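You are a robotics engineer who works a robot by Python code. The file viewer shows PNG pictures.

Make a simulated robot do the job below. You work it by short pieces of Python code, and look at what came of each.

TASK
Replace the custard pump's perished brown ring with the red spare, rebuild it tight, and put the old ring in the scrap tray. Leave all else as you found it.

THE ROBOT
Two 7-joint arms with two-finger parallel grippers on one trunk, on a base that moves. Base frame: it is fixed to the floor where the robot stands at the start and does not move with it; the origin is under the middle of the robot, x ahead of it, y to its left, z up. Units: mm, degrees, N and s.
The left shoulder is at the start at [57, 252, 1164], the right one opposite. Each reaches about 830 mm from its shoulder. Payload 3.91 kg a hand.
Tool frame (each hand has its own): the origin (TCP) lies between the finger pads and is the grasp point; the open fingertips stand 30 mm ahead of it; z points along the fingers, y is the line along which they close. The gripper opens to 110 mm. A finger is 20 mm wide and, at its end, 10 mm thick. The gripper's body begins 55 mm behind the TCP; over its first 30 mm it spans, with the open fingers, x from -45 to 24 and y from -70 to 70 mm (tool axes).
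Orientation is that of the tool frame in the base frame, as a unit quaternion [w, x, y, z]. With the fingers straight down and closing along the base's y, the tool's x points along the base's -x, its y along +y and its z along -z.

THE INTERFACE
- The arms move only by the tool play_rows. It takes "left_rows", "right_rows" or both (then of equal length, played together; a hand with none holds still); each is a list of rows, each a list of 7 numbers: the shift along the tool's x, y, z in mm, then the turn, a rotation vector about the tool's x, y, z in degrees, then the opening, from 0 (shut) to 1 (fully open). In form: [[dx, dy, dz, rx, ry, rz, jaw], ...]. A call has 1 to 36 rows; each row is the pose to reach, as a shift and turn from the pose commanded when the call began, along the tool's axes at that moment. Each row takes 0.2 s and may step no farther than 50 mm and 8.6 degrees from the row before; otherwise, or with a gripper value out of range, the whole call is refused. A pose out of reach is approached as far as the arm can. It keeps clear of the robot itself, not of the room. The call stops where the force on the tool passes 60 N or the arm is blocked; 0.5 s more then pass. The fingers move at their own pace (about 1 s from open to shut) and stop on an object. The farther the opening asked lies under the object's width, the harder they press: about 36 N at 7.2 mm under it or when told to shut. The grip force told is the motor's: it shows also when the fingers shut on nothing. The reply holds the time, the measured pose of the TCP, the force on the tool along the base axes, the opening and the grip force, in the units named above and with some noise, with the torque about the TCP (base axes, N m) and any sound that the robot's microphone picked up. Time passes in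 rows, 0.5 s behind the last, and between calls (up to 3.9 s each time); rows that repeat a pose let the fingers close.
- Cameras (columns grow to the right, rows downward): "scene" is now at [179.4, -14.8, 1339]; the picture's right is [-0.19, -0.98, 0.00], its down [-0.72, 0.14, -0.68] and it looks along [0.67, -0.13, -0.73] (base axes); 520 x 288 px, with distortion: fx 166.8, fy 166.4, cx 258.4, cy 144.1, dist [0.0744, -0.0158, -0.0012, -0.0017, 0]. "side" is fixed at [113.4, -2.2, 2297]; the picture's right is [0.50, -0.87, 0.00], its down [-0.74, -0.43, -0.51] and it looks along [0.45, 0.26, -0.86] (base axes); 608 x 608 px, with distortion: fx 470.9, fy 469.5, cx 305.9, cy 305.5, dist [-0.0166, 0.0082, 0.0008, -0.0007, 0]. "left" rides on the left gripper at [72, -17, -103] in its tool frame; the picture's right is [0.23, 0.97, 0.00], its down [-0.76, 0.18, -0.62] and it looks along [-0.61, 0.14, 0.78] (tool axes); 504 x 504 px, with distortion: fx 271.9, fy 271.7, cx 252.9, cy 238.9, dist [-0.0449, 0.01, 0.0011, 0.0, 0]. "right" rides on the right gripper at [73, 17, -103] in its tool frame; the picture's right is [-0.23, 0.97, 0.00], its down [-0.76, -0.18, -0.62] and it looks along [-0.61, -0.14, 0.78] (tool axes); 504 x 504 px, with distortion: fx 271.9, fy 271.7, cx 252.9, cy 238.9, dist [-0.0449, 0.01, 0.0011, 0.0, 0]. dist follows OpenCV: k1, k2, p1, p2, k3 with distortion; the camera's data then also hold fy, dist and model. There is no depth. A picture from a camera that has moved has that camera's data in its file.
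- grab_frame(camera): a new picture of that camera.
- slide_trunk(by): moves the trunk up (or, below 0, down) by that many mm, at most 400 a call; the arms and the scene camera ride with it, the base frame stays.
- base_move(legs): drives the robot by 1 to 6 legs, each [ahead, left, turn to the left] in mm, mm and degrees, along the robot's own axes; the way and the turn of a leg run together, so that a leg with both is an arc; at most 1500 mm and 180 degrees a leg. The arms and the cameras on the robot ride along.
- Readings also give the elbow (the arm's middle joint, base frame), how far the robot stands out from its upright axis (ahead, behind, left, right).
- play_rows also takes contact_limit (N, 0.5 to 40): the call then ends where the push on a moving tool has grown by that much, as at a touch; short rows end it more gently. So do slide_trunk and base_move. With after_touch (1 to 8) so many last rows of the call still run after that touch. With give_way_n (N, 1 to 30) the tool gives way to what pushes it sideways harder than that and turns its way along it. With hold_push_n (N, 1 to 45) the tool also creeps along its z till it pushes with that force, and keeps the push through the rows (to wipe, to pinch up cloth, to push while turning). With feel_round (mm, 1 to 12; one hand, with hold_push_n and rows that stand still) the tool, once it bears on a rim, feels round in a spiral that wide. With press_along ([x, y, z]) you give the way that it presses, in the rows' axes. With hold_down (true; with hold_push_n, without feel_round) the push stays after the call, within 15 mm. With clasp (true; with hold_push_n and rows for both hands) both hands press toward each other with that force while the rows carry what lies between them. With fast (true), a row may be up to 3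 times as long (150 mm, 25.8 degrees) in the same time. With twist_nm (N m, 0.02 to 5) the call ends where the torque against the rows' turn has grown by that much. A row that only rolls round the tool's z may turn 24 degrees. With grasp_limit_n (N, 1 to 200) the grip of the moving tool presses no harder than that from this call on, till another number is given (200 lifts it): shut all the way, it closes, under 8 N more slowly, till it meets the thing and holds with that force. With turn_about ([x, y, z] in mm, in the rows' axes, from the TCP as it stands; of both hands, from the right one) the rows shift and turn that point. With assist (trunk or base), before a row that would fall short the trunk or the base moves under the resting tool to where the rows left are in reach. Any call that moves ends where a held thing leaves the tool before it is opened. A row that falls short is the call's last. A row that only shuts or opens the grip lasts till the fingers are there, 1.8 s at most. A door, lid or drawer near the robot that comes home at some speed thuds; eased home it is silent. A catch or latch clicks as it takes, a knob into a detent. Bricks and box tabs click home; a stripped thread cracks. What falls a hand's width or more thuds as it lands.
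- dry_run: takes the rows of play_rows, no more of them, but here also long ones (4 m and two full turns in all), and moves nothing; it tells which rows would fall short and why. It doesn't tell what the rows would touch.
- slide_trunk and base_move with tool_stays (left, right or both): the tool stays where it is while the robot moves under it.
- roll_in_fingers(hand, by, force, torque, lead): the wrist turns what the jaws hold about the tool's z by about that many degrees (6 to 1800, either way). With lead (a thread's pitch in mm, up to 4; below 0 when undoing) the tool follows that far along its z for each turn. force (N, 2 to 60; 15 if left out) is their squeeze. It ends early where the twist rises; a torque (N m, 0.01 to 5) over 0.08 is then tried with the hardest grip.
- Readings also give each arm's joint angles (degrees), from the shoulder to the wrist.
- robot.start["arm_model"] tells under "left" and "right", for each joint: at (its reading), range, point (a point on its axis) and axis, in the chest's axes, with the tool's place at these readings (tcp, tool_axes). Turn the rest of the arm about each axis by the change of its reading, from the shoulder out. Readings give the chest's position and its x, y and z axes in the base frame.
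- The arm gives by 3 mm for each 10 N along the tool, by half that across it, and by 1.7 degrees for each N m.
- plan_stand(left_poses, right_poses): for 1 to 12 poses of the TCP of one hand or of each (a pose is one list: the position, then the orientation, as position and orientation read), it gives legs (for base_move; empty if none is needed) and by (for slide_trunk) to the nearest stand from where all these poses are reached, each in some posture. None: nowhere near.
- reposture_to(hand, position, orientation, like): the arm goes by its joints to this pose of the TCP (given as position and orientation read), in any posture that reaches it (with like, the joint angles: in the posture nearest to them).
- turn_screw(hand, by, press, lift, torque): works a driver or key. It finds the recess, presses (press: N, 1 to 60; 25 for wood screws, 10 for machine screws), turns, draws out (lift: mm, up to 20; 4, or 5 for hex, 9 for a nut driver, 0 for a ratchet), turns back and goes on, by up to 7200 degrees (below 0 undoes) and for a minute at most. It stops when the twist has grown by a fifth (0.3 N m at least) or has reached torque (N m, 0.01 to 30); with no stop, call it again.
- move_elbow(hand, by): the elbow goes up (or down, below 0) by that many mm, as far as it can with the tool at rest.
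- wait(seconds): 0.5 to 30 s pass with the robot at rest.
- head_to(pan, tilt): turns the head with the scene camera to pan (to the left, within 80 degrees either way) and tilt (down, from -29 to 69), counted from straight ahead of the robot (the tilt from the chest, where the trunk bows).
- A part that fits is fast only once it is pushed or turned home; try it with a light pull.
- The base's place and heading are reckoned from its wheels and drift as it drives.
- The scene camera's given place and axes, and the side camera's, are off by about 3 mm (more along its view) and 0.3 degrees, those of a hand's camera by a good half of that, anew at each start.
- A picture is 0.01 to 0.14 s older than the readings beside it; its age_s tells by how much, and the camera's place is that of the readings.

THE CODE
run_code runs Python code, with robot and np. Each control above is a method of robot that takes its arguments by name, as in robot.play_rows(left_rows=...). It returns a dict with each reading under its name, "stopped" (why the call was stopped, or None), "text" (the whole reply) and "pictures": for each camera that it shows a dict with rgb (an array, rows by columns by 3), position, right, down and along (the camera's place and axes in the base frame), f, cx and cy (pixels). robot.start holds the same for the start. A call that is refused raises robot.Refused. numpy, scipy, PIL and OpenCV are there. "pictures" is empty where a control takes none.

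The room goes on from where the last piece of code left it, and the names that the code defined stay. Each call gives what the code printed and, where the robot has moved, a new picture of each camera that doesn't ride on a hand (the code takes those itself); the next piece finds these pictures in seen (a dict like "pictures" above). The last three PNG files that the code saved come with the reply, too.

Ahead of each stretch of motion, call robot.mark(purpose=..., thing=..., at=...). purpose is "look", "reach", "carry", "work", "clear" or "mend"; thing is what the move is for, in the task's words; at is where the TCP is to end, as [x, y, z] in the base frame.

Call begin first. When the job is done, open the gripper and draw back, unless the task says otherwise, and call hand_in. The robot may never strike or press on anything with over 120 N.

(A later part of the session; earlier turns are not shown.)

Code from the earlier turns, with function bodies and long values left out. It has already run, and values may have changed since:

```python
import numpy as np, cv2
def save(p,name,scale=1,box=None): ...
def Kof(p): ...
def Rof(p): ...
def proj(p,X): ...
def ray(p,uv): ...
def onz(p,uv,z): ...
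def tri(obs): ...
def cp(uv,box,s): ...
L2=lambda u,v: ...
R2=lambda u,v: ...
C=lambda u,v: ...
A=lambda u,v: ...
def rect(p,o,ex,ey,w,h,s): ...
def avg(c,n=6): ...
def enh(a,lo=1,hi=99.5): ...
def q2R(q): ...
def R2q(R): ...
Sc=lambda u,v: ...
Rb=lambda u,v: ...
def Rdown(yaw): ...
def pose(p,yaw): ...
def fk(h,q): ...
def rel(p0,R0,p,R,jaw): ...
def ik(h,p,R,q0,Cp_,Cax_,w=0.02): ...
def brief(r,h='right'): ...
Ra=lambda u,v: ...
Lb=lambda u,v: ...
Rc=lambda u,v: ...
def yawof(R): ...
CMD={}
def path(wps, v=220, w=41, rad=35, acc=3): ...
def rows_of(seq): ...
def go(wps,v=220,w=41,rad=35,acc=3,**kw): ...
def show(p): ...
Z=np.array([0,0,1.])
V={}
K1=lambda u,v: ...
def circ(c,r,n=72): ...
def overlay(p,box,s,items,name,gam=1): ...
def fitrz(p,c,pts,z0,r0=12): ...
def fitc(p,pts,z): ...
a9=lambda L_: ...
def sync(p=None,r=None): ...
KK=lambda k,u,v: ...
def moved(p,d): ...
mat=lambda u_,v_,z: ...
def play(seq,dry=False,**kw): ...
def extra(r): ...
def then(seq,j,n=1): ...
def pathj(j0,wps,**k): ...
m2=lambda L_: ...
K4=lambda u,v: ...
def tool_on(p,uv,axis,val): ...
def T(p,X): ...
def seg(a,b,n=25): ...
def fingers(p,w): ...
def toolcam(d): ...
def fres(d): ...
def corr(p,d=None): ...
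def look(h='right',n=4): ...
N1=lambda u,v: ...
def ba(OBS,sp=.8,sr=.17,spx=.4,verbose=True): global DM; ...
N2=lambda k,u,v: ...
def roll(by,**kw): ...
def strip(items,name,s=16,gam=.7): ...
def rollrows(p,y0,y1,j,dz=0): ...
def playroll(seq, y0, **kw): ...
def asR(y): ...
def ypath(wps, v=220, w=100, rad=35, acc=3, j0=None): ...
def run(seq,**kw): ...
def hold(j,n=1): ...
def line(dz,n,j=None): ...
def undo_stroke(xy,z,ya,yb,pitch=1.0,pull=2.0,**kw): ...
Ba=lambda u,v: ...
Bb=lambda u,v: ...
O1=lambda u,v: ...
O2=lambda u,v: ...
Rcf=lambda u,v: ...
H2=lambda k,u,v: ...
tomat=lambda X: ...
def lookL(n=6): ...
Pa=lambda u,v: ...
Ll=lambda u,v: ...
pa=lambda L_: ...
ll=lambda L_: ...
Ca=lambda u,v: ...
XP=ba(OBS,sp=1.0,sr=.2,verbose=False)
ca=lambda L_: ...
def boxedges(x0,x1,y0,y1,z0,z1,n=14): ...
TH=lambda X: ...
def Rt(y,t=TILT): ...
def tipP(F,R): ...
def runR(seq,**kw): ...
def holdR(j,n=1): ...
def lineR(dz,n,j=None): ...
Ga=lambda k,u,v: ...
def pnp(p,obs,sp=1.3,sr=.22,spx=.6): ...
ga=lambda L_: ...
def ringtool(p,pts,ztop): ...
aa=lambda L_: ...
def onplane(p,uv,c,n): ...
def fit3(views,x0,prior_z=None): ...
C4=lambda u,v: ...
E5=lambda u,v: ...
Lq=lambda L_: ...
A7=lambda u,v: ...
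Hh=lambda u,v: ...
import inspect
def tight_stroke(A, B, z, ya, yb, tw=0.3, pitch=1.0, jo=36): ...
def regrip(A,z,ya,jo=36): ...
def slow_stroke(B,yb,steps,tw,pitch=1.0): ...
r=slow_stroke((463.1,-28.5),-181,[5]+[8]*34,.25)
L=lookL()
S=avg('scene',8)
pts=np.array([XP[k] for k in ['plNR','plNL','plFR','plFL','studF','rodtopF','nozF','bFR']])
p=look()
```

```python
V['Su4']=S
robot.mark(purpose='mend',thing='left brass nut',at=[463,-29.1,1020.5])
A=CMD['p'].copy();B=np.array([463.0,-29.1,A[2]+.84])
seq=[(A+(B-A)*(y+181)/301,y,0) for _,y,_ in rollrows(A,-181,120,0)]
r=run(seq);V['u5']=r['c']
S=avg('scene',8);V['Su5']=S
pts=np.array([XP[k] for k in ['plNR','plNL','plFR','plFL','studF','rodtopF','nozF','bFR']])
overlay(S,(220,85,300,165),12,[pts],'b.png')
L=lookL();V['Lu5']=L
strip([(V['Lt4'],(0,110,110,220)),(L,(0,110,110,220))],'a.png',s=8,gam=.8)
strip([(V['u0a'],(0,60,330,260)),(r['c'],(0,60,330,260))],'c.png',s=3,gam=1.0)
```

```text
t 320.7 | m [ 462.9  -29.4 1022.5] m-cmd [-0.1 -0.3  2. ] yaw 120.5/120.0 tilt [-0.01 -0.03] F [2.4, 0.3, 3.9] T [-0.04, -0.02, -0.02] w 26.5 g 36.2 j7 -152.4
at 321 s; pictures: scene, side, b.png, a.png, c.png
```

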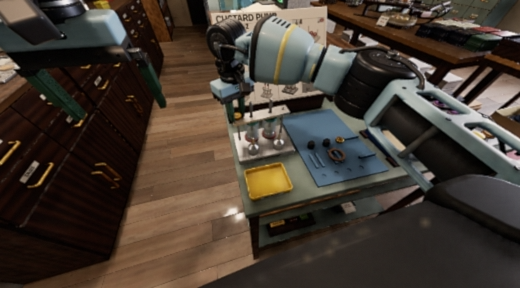

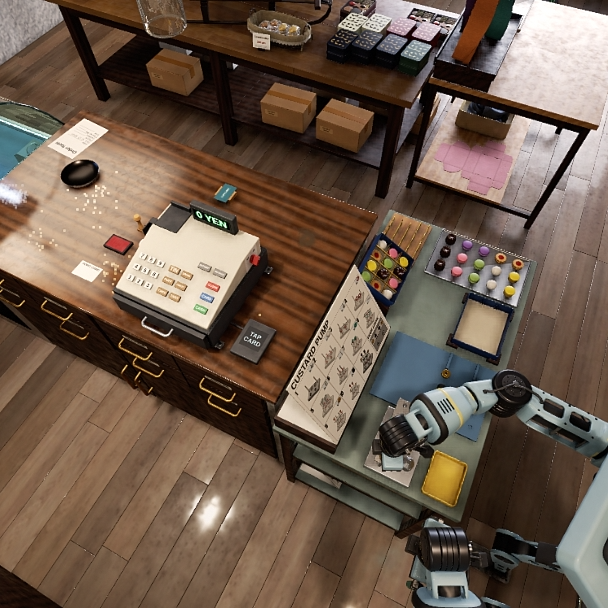

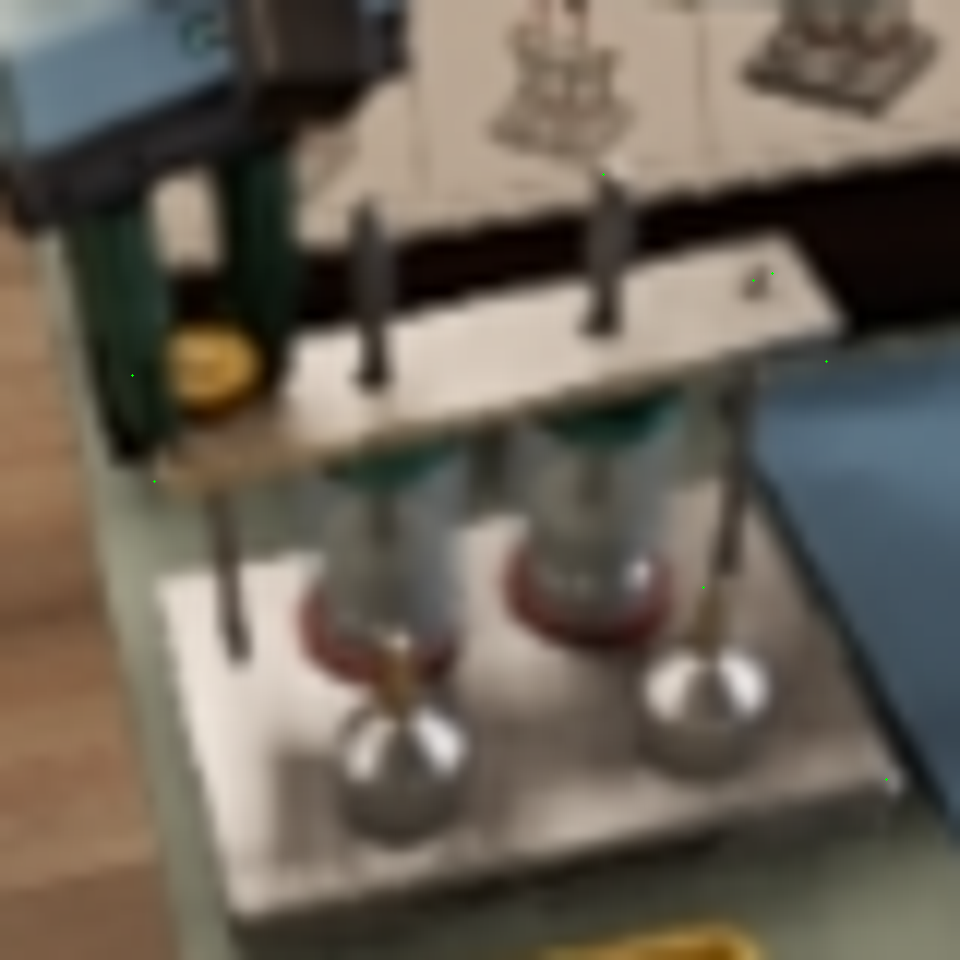

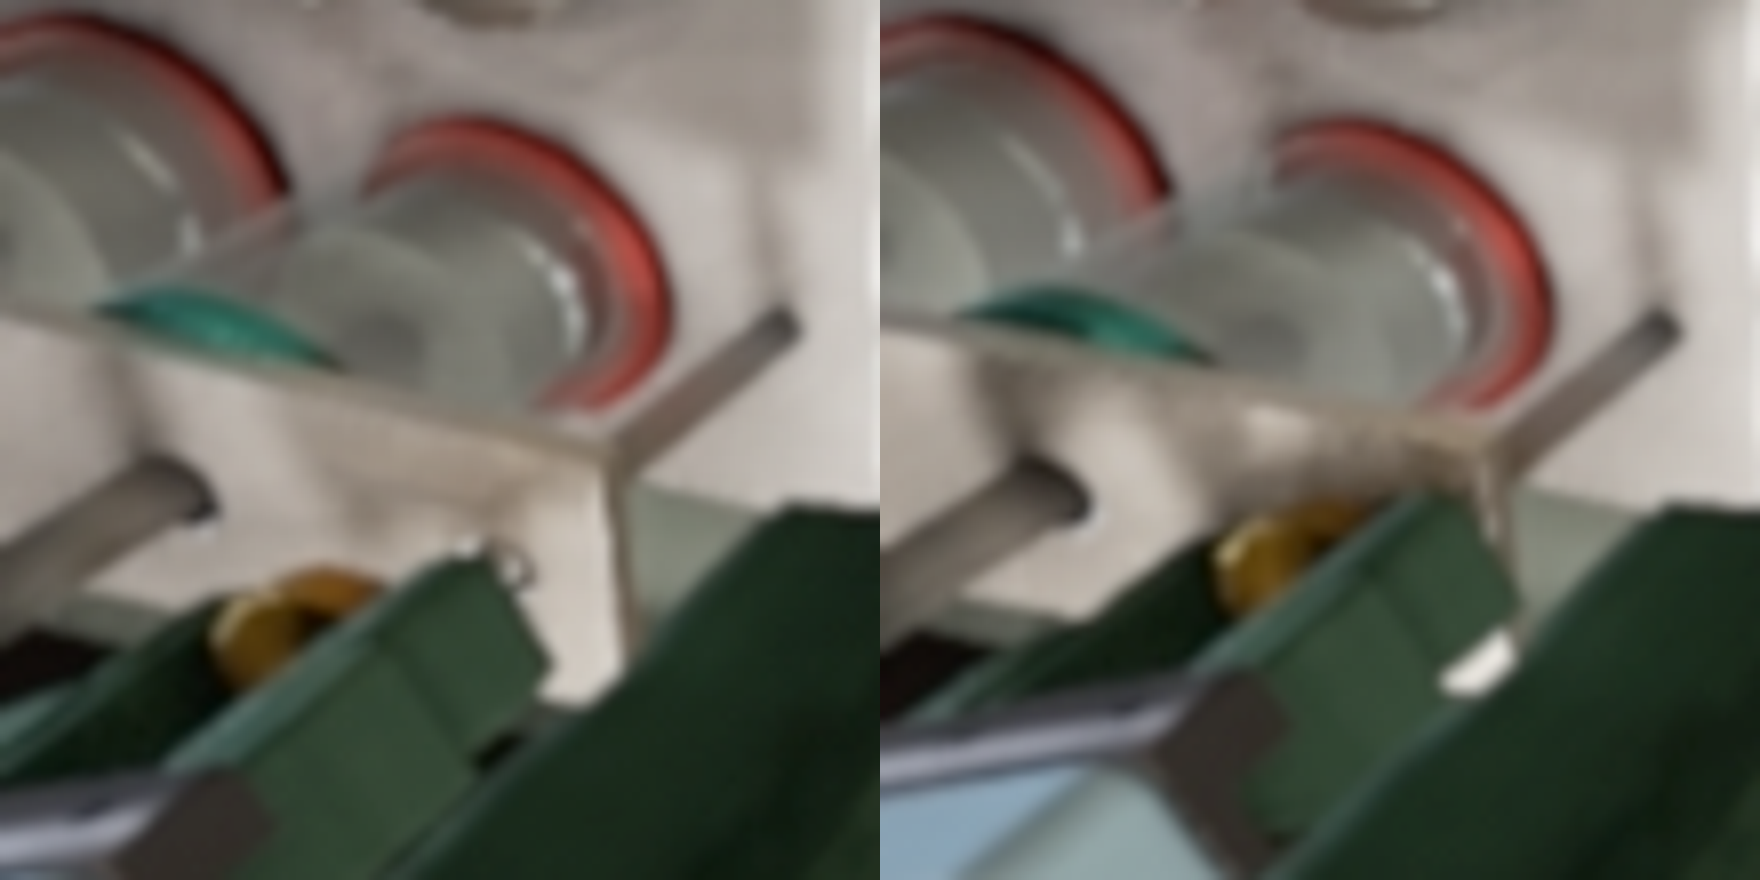

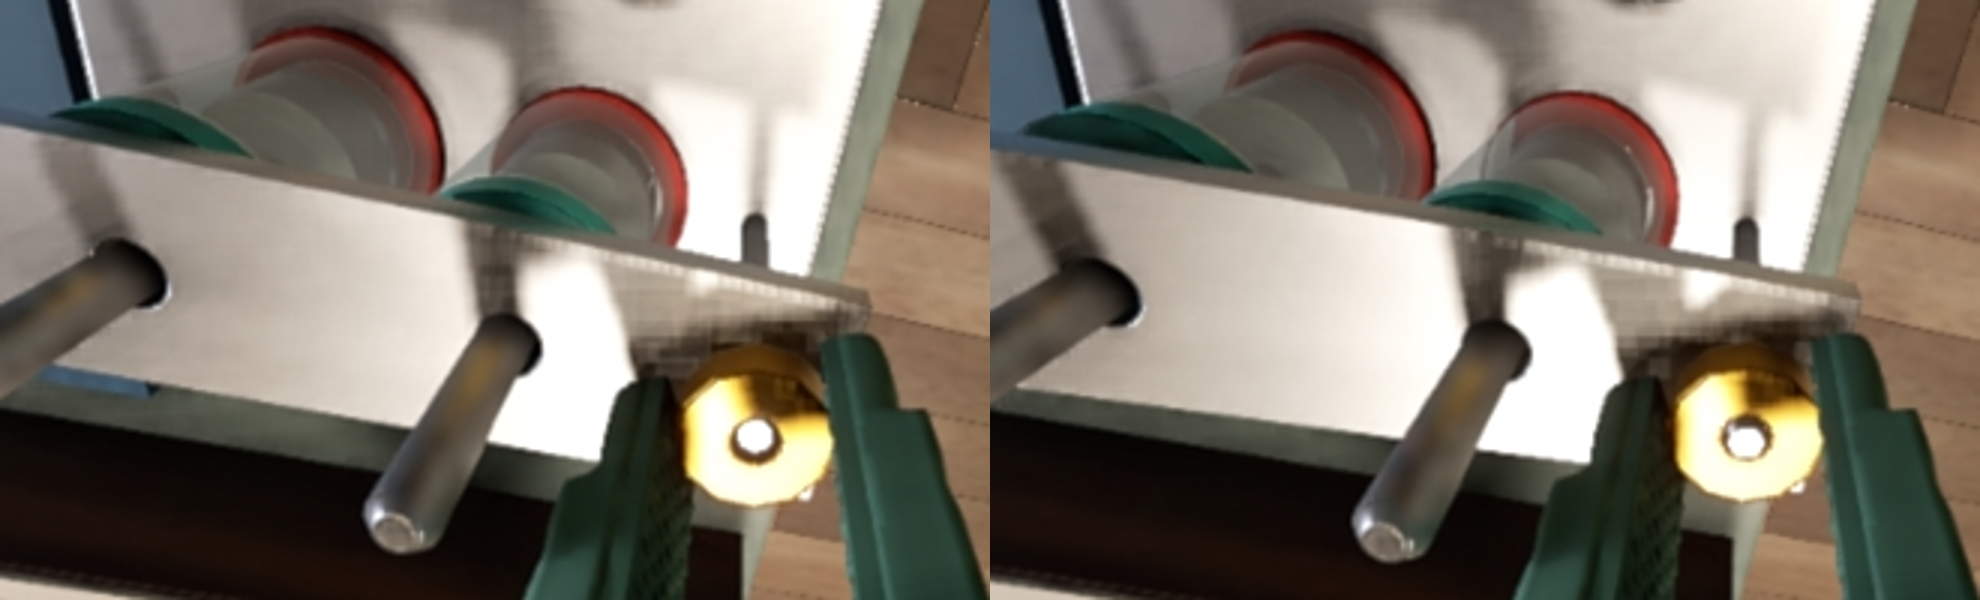

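```python
q=pnp(V['u5'],{'footN':(252.0,135.0)}) if False else V['u5']
for k,uv in (('u0a',(133/3,60+272/3)),('u5',(113/3,60+292/3))):
    P=V[k]; d=ray(P,uv); o=P['position']; h=XP['holeF']
    t=np.dot(h[:2]-o[:2],d[:2])/np.dot(d[:2],d[:2]); print(k,(o+t*d).round(1))
robot.mark(purpose='reach',thing='right brass nut',at=[835.9,-85.2,901])
p0=CMD['p'].copy()
seq=hold(38)+ypath([((p0[0],p0[1],1096),112,38),((720,-65,1096),42,38),((835.9,-85.2,990),8,38),((835.9,-85.2,901.2),4.8,38)],rad=[35,60,50],w=42,j0=38)
print(np.array([[*s[0],s[1]] for s in seq]).round(0))
r=run(seq);V['v1']=r['c']
strip([(V['m2'],(152,120,372,340)),(r['c'],(152,120,372,340))],'a.png',s=4)
S=avg('scene',8);V['Sv1']=S
overlay(S,(220,85,300,165),12,[pts],'b.png')
L=lookL();V['Lv1']=L
strip([(V['Lh6'],(0,110,110,220)),(L,(0,110,110,220))],'c.png',s=8,gam=.8)
```

```text
u0a [573.9 -19.1 985.2]
u5 [573.6 -18.8 993.2]
[[ 463.  -29. 1020.  120.]
 [ 463.  -29. 1035.  118.]
 [ 463.  -29. 1063.  115.]
 [ 480.  -31. 1093.  108.]
 [ 509.  -35. 1096.  100.]
 [ 539.  -40. 1096.   91.]
 [ 569.  -44. 1096.   83.]
 [ 599.  -48. 1096.   75.]
 [ 629.  -52. 1096.   67.]
 [ 659.  -57. 1096.   58.]
 [ 689.  -61. 1093.   50.]
 [ 719.  -65. 1085.   42.]
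 [ 748.  -70. 1069.   34.]
 [ 776.  -75. 1045.   26.]
 [ 804.  -80. 1019.   17.]
 [ 828.  -84.  986.   10.]
 [ 836.  -85.  944.    6.]
 [ 836.  -85.  916.    5.]
 [ 836.  -85.  901.    5.]]
t 325.2 | m [835.4 -83.5 901.2] m-cmd [-0.5  1.7  0. ] yaw 5.2/4.8 tilt [-0.03 -0.27] F [-0.1, -0.6, 0.4] T [-0.02, 0.0, -0.02] w 38.3 g 0.0 j7 -63.2
at 325 s; pictures: scene, side, a.png, b.png, c.png
```

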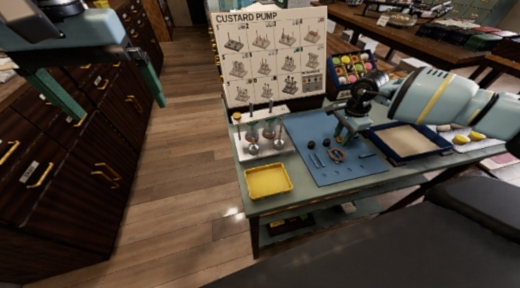

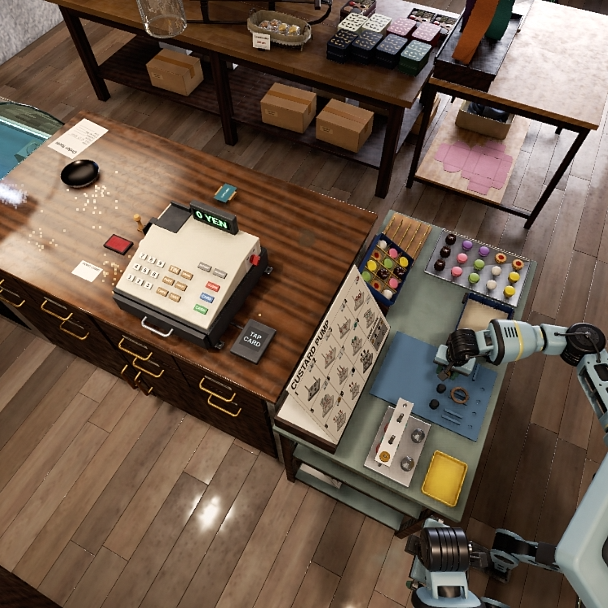

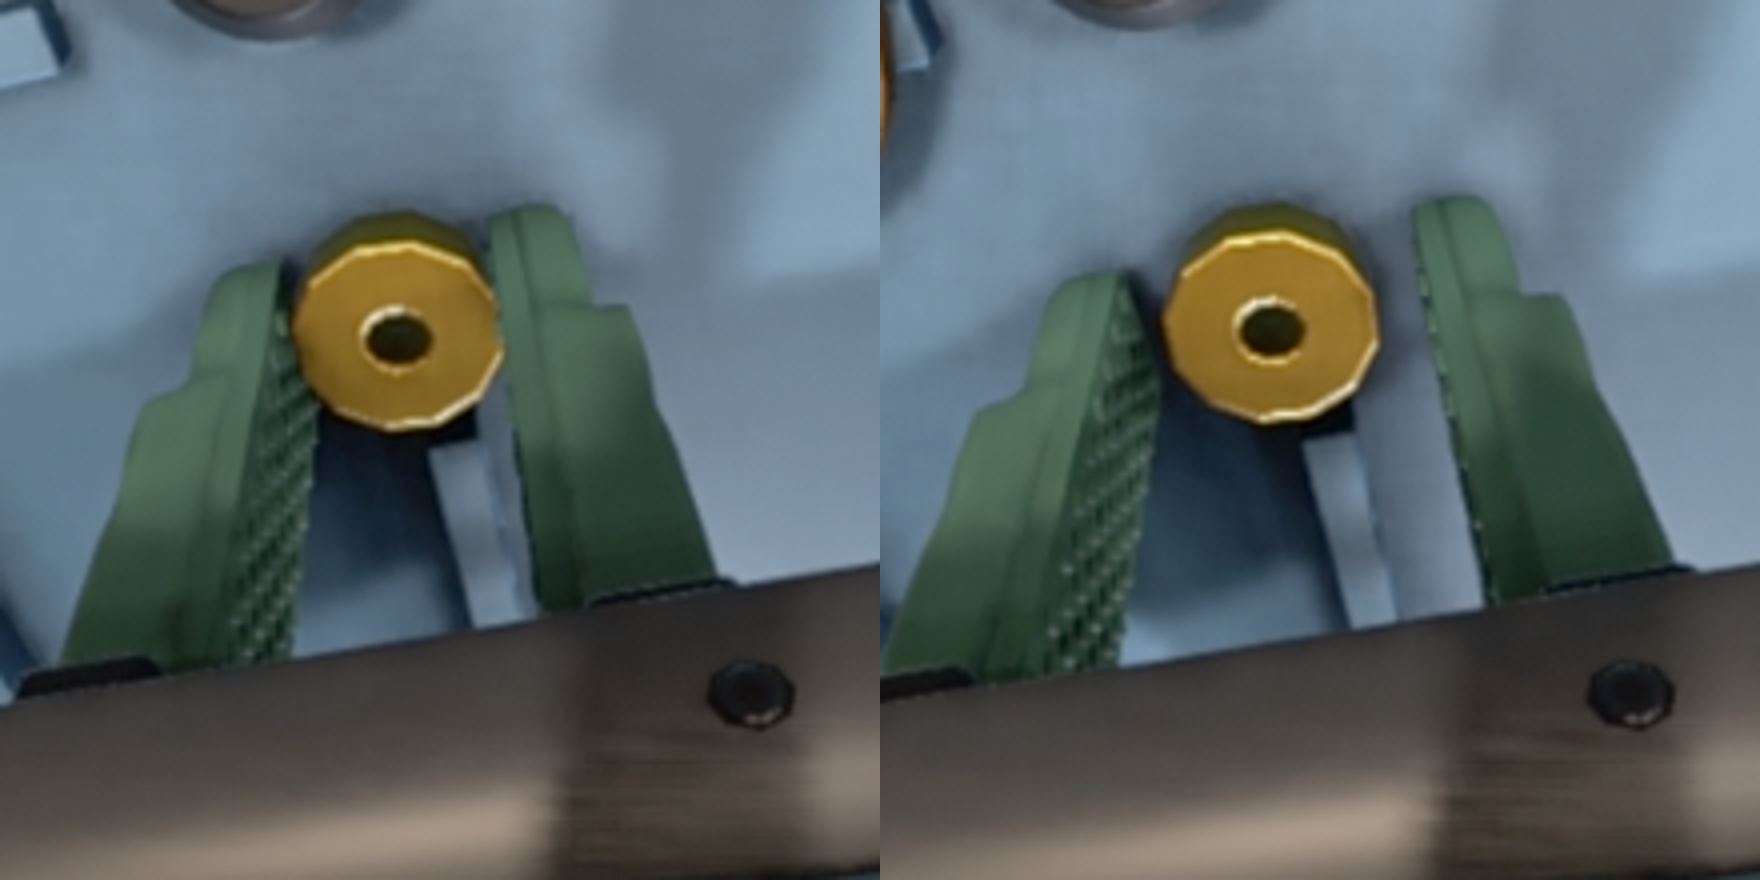

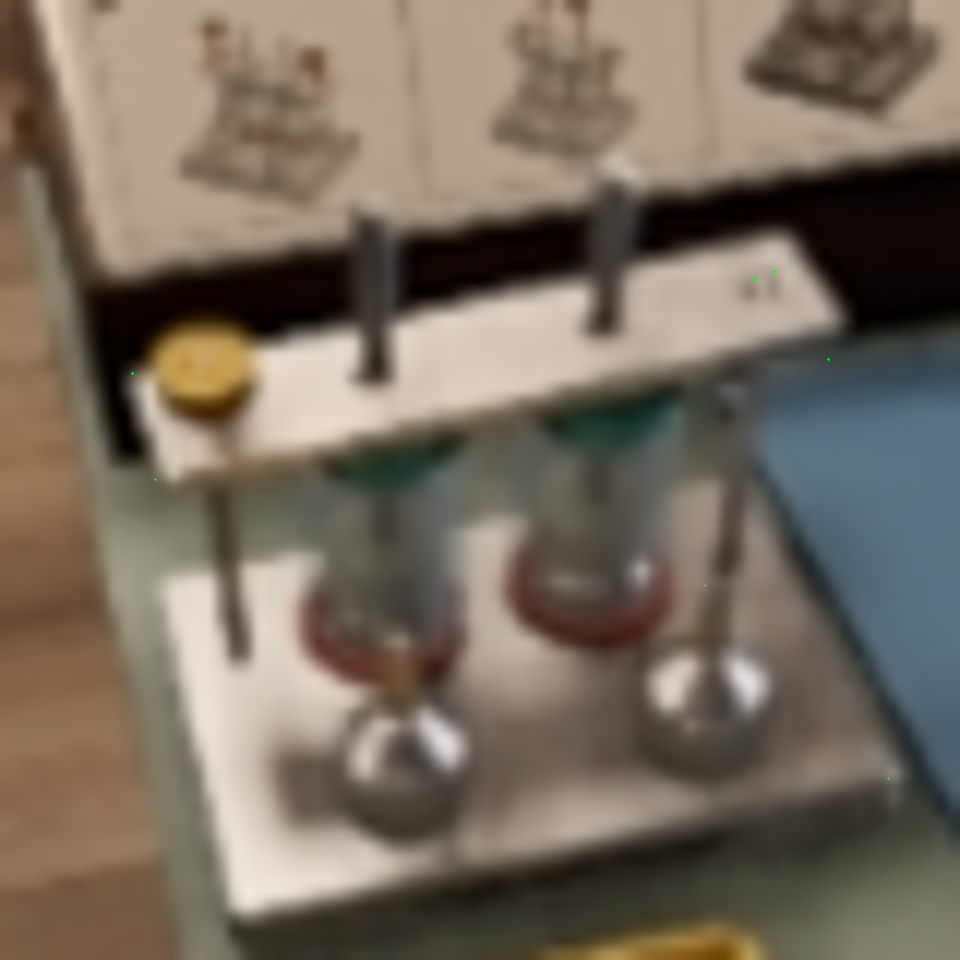

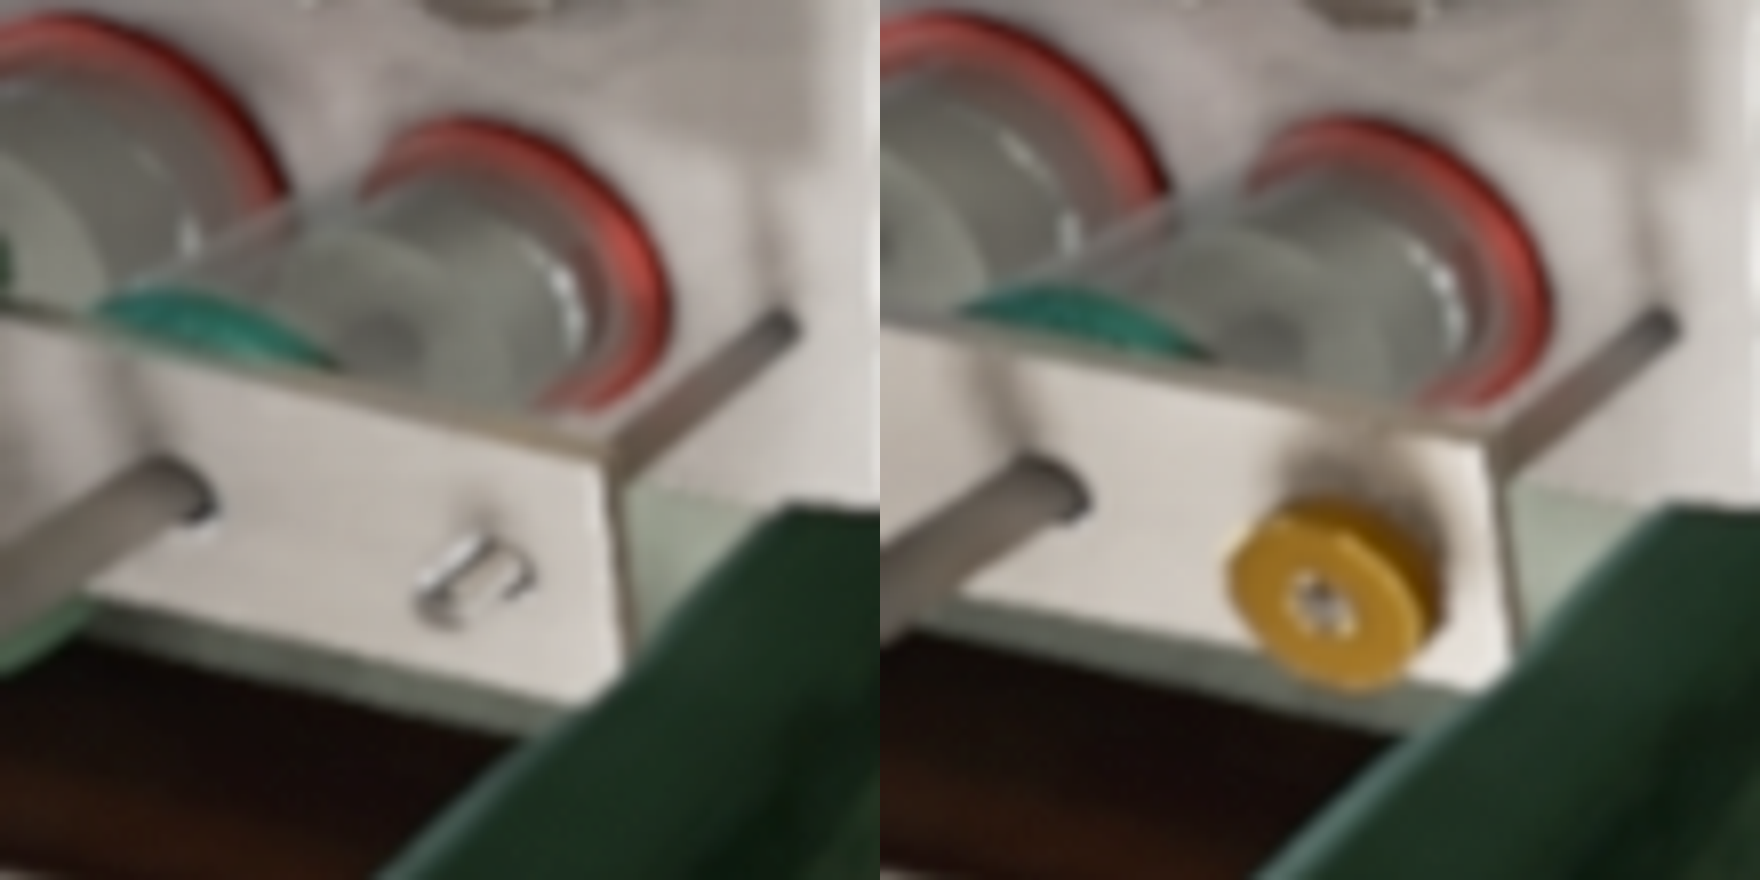

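```python
r=run([(CMD['p']+np.array([-.9,-.9,0]),4.8,0)]);V['v2']=r['c']
assert 24<r['right_grip_width']<29
robot.mark(purpose='carry',thing='right brass nut',at=[621,-16,1026])
seq=ypath([((832,-84,985),16,0),((700,-45,1085),75,0),((621.2,-16,1085),108,0),((621.2,-16,1044.5),114,0)],rad=[50,50,25],w=42,j0=0)
print(np.array([[*s[0],s[1]] for s in seq]).round(0))
r=run(seq)
p=look();V['v3']=p
overlay(p,(0,0,504,504),2,[np.array([XP[k] for k in XP])],'c.png')
strip([(p,(220,150,290,240)),(V['n8'],(220,150,290,240))],'b.png',s=12,gam=1.3)
for k in ['nozN','nozF','bFR','rodtopF','rodtopN','studF']: print(k,proj(p,XP[k])[0].round(1))
```

```text
t 325.8 | m [835.  -84.8 901.9] m-cmd [0.  1.3 0.7] yaw 5.3/4.8 tilt [-0.19 -0.32] F [0.4, -0.3, 0.5] T [0.0, 0.0, 0.0] w 26.1 g 36.0 j7 -62.9
[[ 834.  -86.  915.    7.]
 [ 833.  -85.  944.   10.]
 [ 825.  -82.  980.   18.]
 [ 809.  -77. 1001.   26.]
 [ 791.  -72. 1016.   34.]
 [ 773.  -67. 1029.   42.]
 [ 755.  -61. 1043.   50.]
 [ 737.  -56. 1057.   58.]
 [ 719.  -51. 1070.   66.]
 [ 700.  -45. 1078.   75.]
 [ 682.  -38. 1083.   83.]
 [ 662.  -31. 1085.   91.]
 [ 643.  -24. 1085.   99.]
 [ 626.  -18. 1080.  107.]
 [ 621.  -16. 1059.  112.]
 [ 621.  -16. 1044.  114.]]
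t 329.5 | m [ 619.6  -14.7 1045.3] m-cmd [-1.6  1.3  0.8] yaw 114.3/114.0 tilt [-0.06 -0.23] F [0.8, 0.5, -0.6] T [0.02, -0.01, -0.02] w 26.5 g 35.4 j7 -156.4
nozN [463.4  67.3]
nozF [321.5  44.1]
bFR [236.8 -13. ]
rodtopF [343.6 233.6]
rodtopN [468.5 243.2]
studF [247.9 182.6]
at 329 s; pictures: scene, side, c.png, b.png
```

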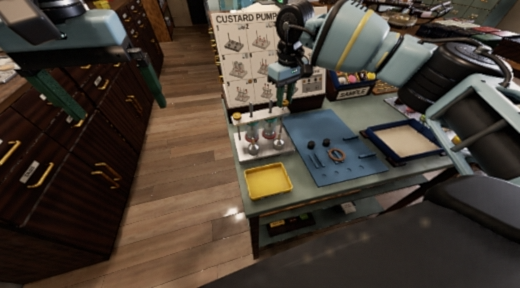

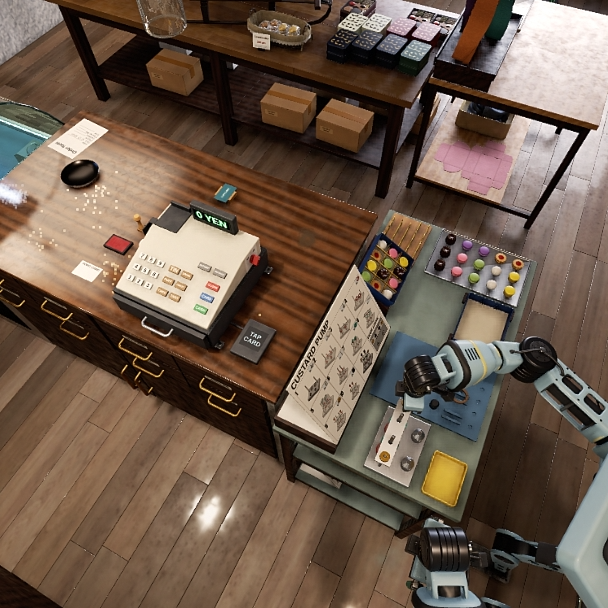

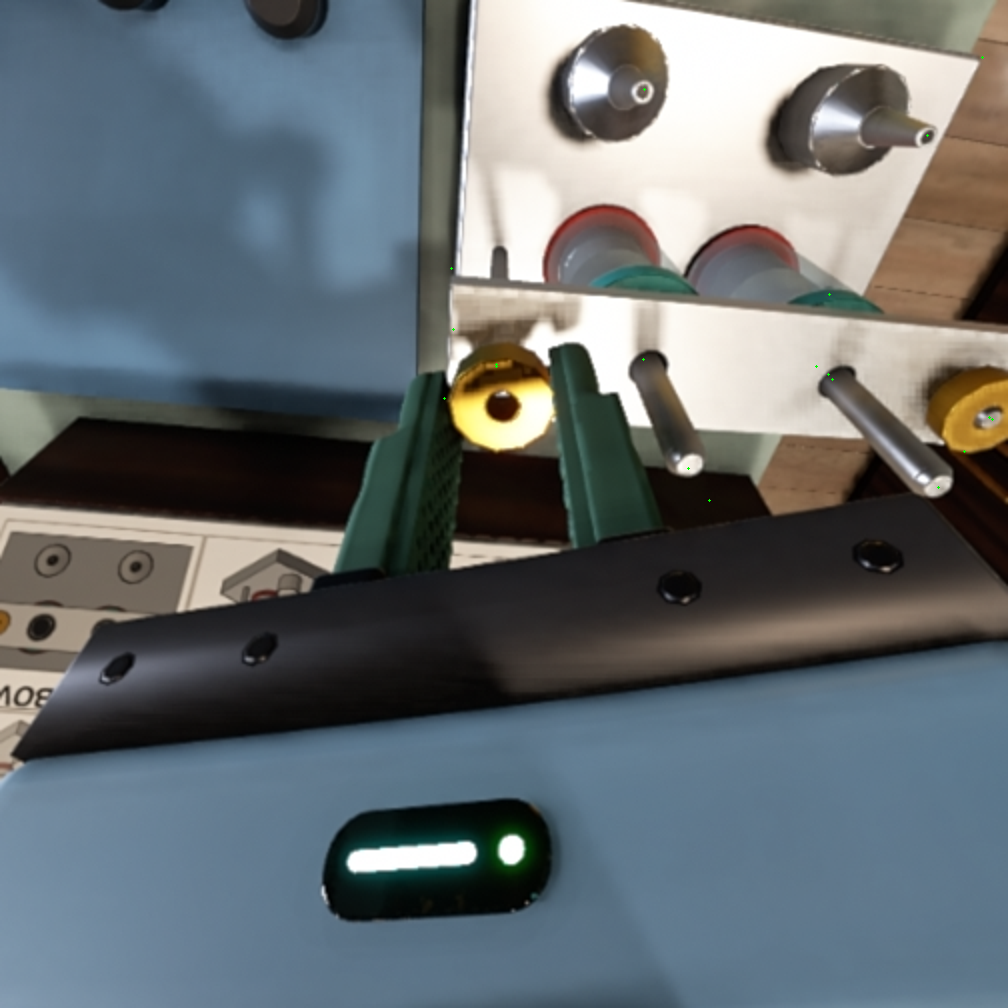

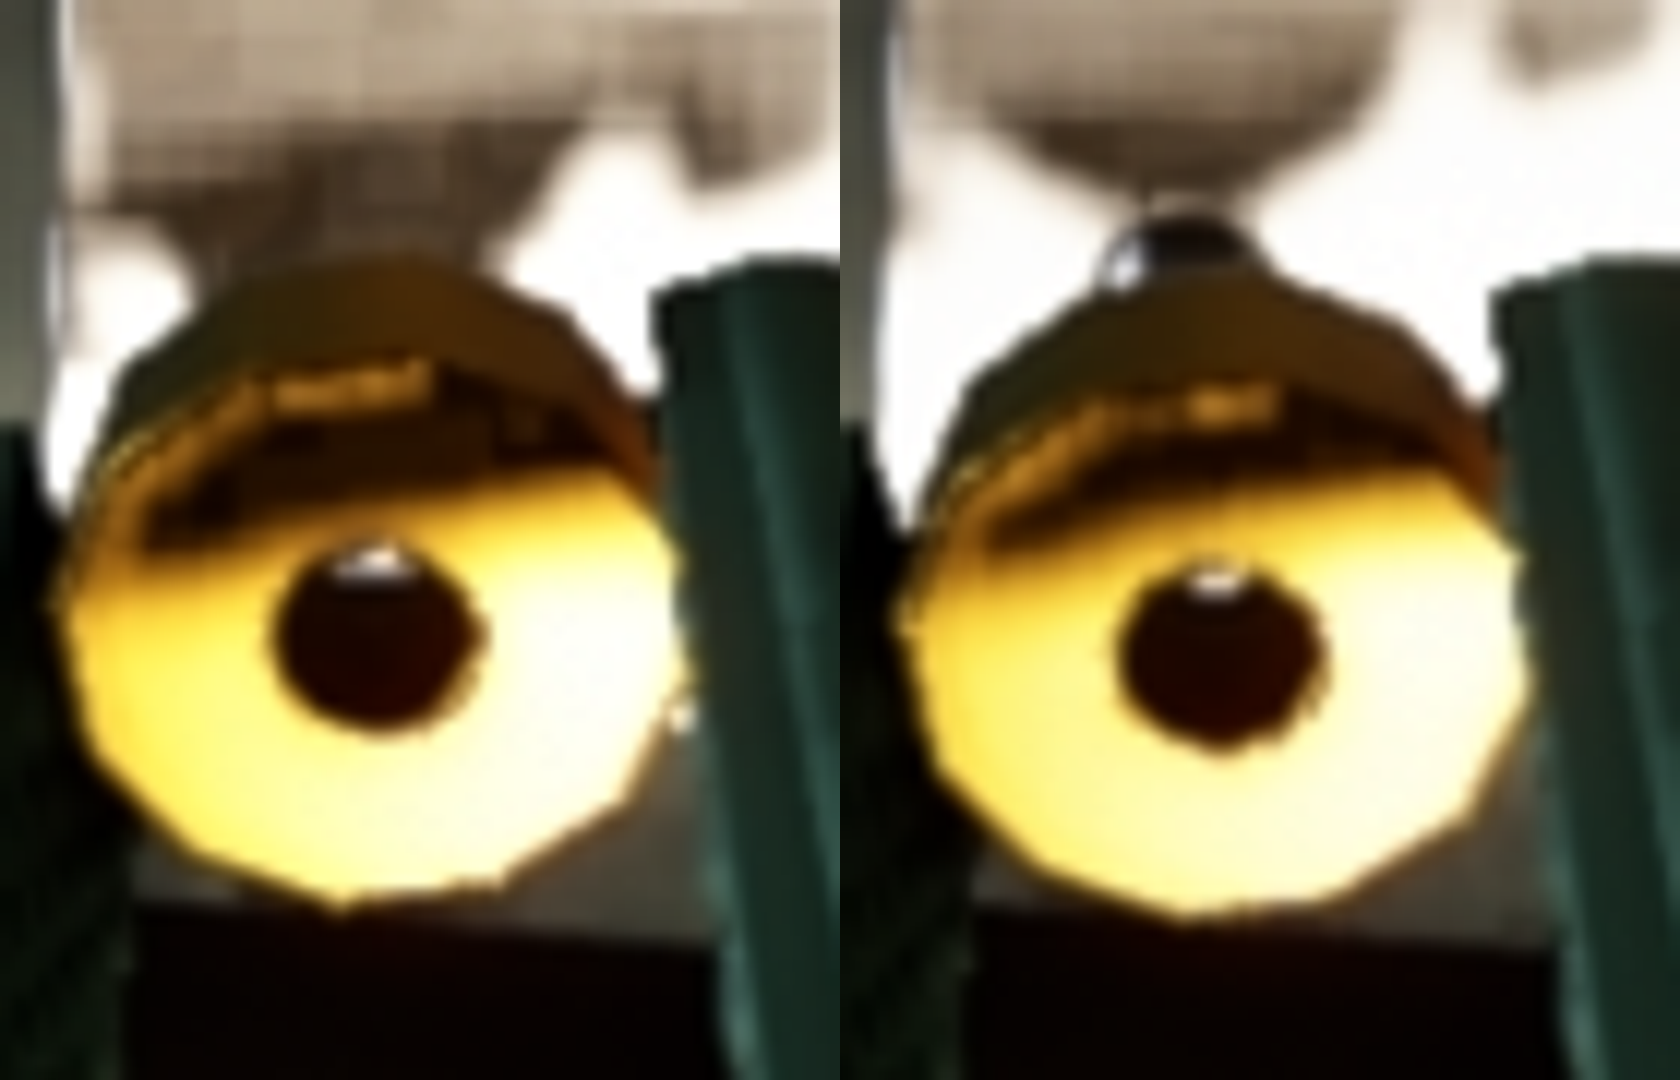

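```python
p=V['v3'];p8=V['n8']
def sub(p,p2,c,r=9,sr=7):
    a=cv2.cvtColor(np.asarray(p['rgb']).astype('uint8'),cv2.COLOR_RGB2GRAY).astype('float32');b=cv2.cvtColor(np.asarray(p2['rgb']).astype('uint8'),cv2.COLOR_RGB2GRAY).astype('float32')
    x,y=int(round(c[0])),int(round(c[1]));s=8
    T=cv2.resize(a[y-r:y+r+1,x-r:x+r+1],None,fx=s,fy=s,interpolation=cv2.INTER_CUBIC);W=cv2.resize(b[y-r-sr:y+r+sr+1,x-r-sr:x+r+sr+1],None,fx=s,fy=s,interpolation=cv2.INTER_CUBIC)
    m=cv2.matchTemplate(W,T,cv2.TM_CCOEFF_NORMED);_,v,_,l=cv2.minMaxLoc(m);return np.array(l)/s-sr,round(v,2)
for k,c in dict(nozF=(321,45),nozN=(463,67),footF=(249,127),rodF=(344,232),rodN=(468,242),nutN=(489,209)).items():
    print(k,sub(p,p8,c,r=7 if k!='nutN' else 6,sr=6))
strip([(p,(301,25,341,65)),(p,(443,47,483,87)),(p,(229,110,269,150)),(p,(324,212,364,252))],'a.png',s=12,gam=1.2)
strip([(p8,(301,25,341,65)),(p8,(443,47,483,87)),(p8,(229,110,269,150)),(p8,(324,212,364,252))],'b.png',s=12,gam=1.2)
```

```text
nozF (array([0.5, 1.5]), 0.98)
nozN (array([0.75, 1.75]), 0.99)
footF (array([-0.25 ,  0.625]), 1.0)
rodF (array([0.25, 3.5 ]), 0.99)
rodN (array([0.375, 4.125]), 0.96)
nutN (array([0.125, 2.25 ]), 0.97)
at 329 s; pictures: a.png, b.png
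```

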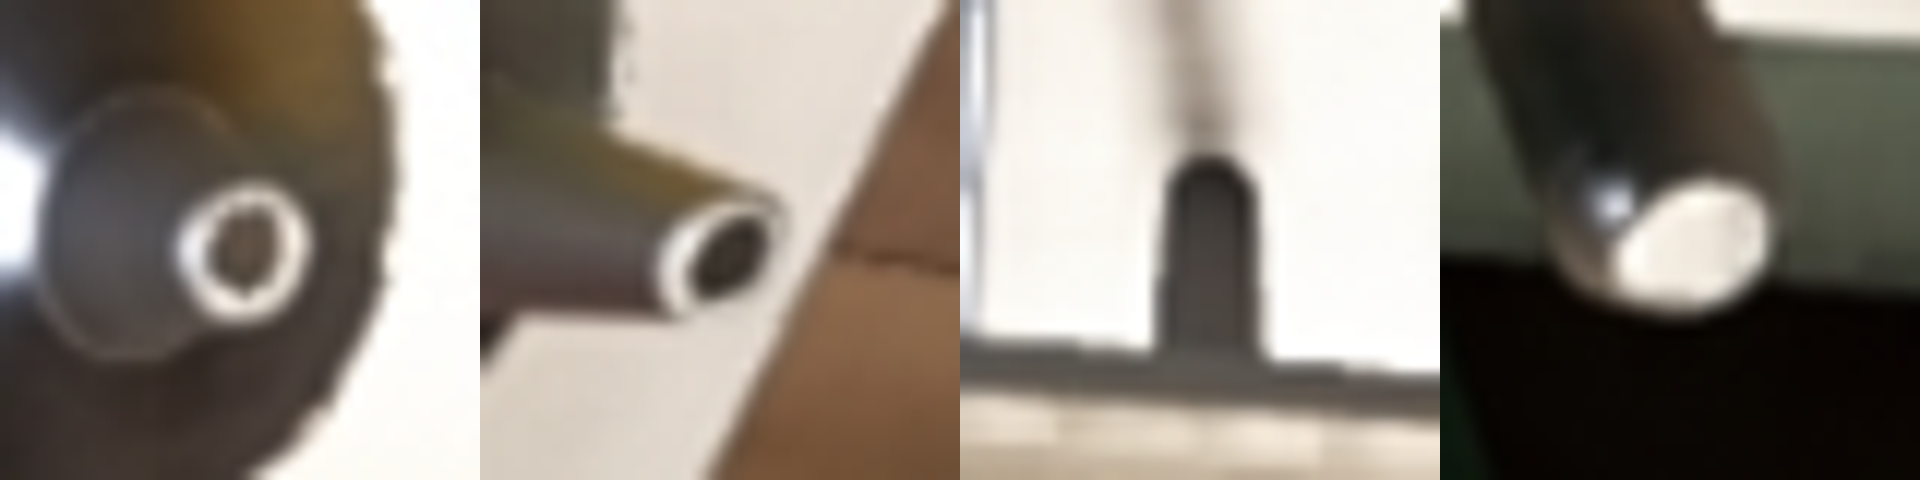

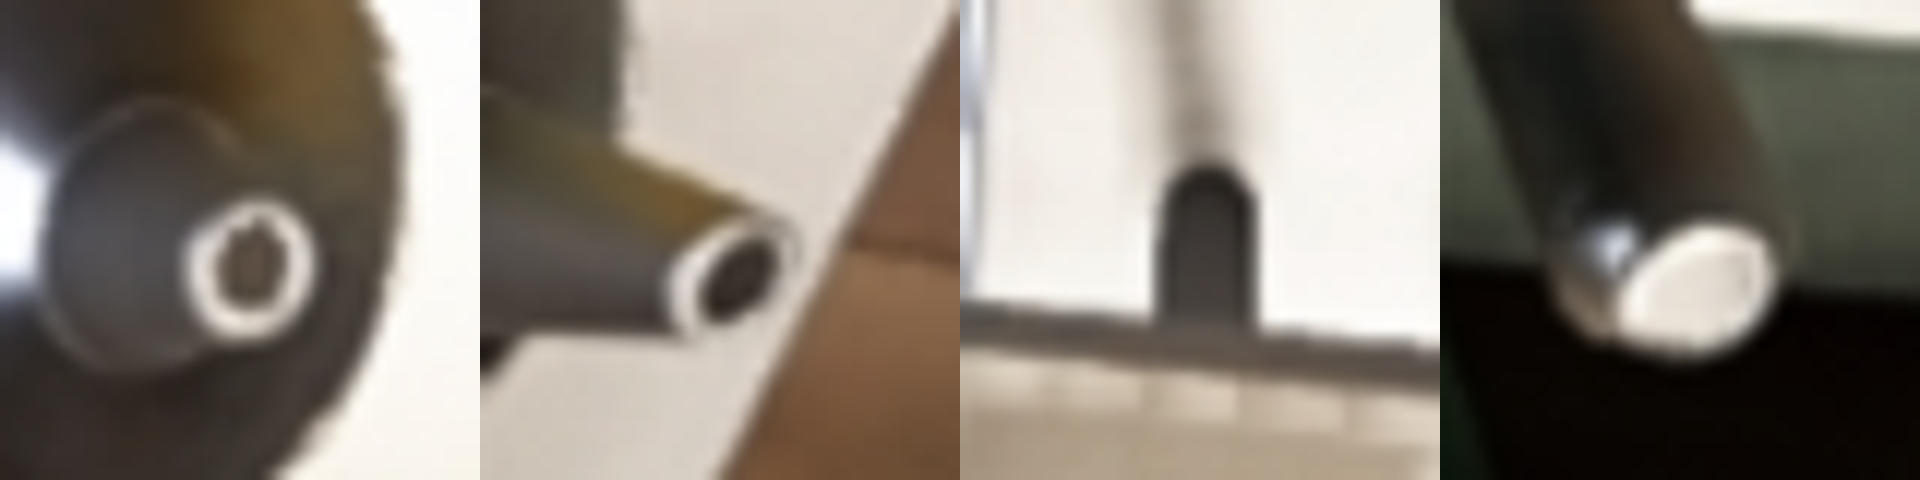

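```python
XP['footF']=np.array([621.2,-16.0,891.5])
o3={'nozF':np.array([320.9,45.6]),'nozN':np.array([463.3,68.0]),'footF':np.array([249.4,126.3]),'rodtopF':np.array([344.5,232.0]),'rodtopN':np.array([468.2,242.3])}
dd={'nozF':(.5,1.5),'nozN':(.75,1.75),'footF':(-.25,.625),'rodtopF':(.25,3.5),'rodtopN':(.375,4.1)}
q3=pnp(p,o3); q8=pnp(p8,{k:o3[k]+dd[k] for k in o3})
n3=tool_on(p,cp((380,637),(220,150),12),2,21); n8=tool_on(p8,cp((1222-840,655),(220,150),12),2,20.5)
print(n3,n8)
b3=q3['tp']+q3['tR']@np.array([n3[0],n3[1],36]); b8=q8['tp']+q8['tR']@np.array([n8[0],n8[1],35.5])
print(b3.round(2),b8.round(2),XP['studF'])
print('stud from n8',onz(q8,cp((1192-840,272),(220,150),12),988))
```

```text
pnp shift [ 0.54 -0.06  0.83 -0.14  0.07 -0.  ] res [ 1.3 -1.4 -1.2 -0.5  0.9  0.9 -0.7  1.2 -0.1 -0.1] TCP [ 619.4  -14.5 1046.1] minus cmd [-1.8  1.5  1.6] tip [ 619.3  -14.7 1016.1]
pnp shift [ 0.12  0.2   0.08 -0.11  0.12  0.04] res [ 1.3 -1.3 -0.6 -0.3  1.1  1.1 -0.9  1.6 -0.3 -1. ] TCP [ 619.6  -15.6 1044.6] minus cmd [-1.6  0.4  0.1] tip [ 619.5  -15.7 1014.6]
[ 0.57448674 -0.0818291  21.        ] [-0.0848326  -0.06039777 20.5       ]
[ 619.62  -15.25 1010.05] [ 619.49  -15.59 1009.09] [ 621.35444047  -15.92190307 1003.69707684]
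stud from n8 [621.38081231 -16.58861229 988.        ]
at 329 s; pictures: none, as the robot has not moved
```

```python
xF=np.array([622.9,-16.8,0])
seq=[(xF+Z*z,114,0) for z in (1042,1039.5,1037,1034.5,1032,1029.5,1027.5,1026,1024.5)]
r=run(seq,contact_limit=9)
p=look();V['v4']=p
S=avg('scene',8);V['Sv4']=S
overlay(S,(220,85,300,165),12,[pts],'b.png')
strip([(V['v3'],(200,110,370,260)),(p,(200,110,370,260))],'a.png',s=5,gam=1.1)
```

```text
t 332.0 | m [ 620.5  -15.2 1030.1] m-cmd [-2.4  1.6 -0. ] yaw 114.2/114.0 tilt [-0.23 -0.08] F [-0.3, 1.0, 0.1] T [0.01, 0.01, 0.03] w 26.5 g 35.7 j7 -156.2
   > stopped in row 9 (right hand): the force on the tool changed by as much as was asked; the commanded pose now lies on the row's line, as far along as the tool got
at 332 s; pictures: scene, side, b.png, a.png
```

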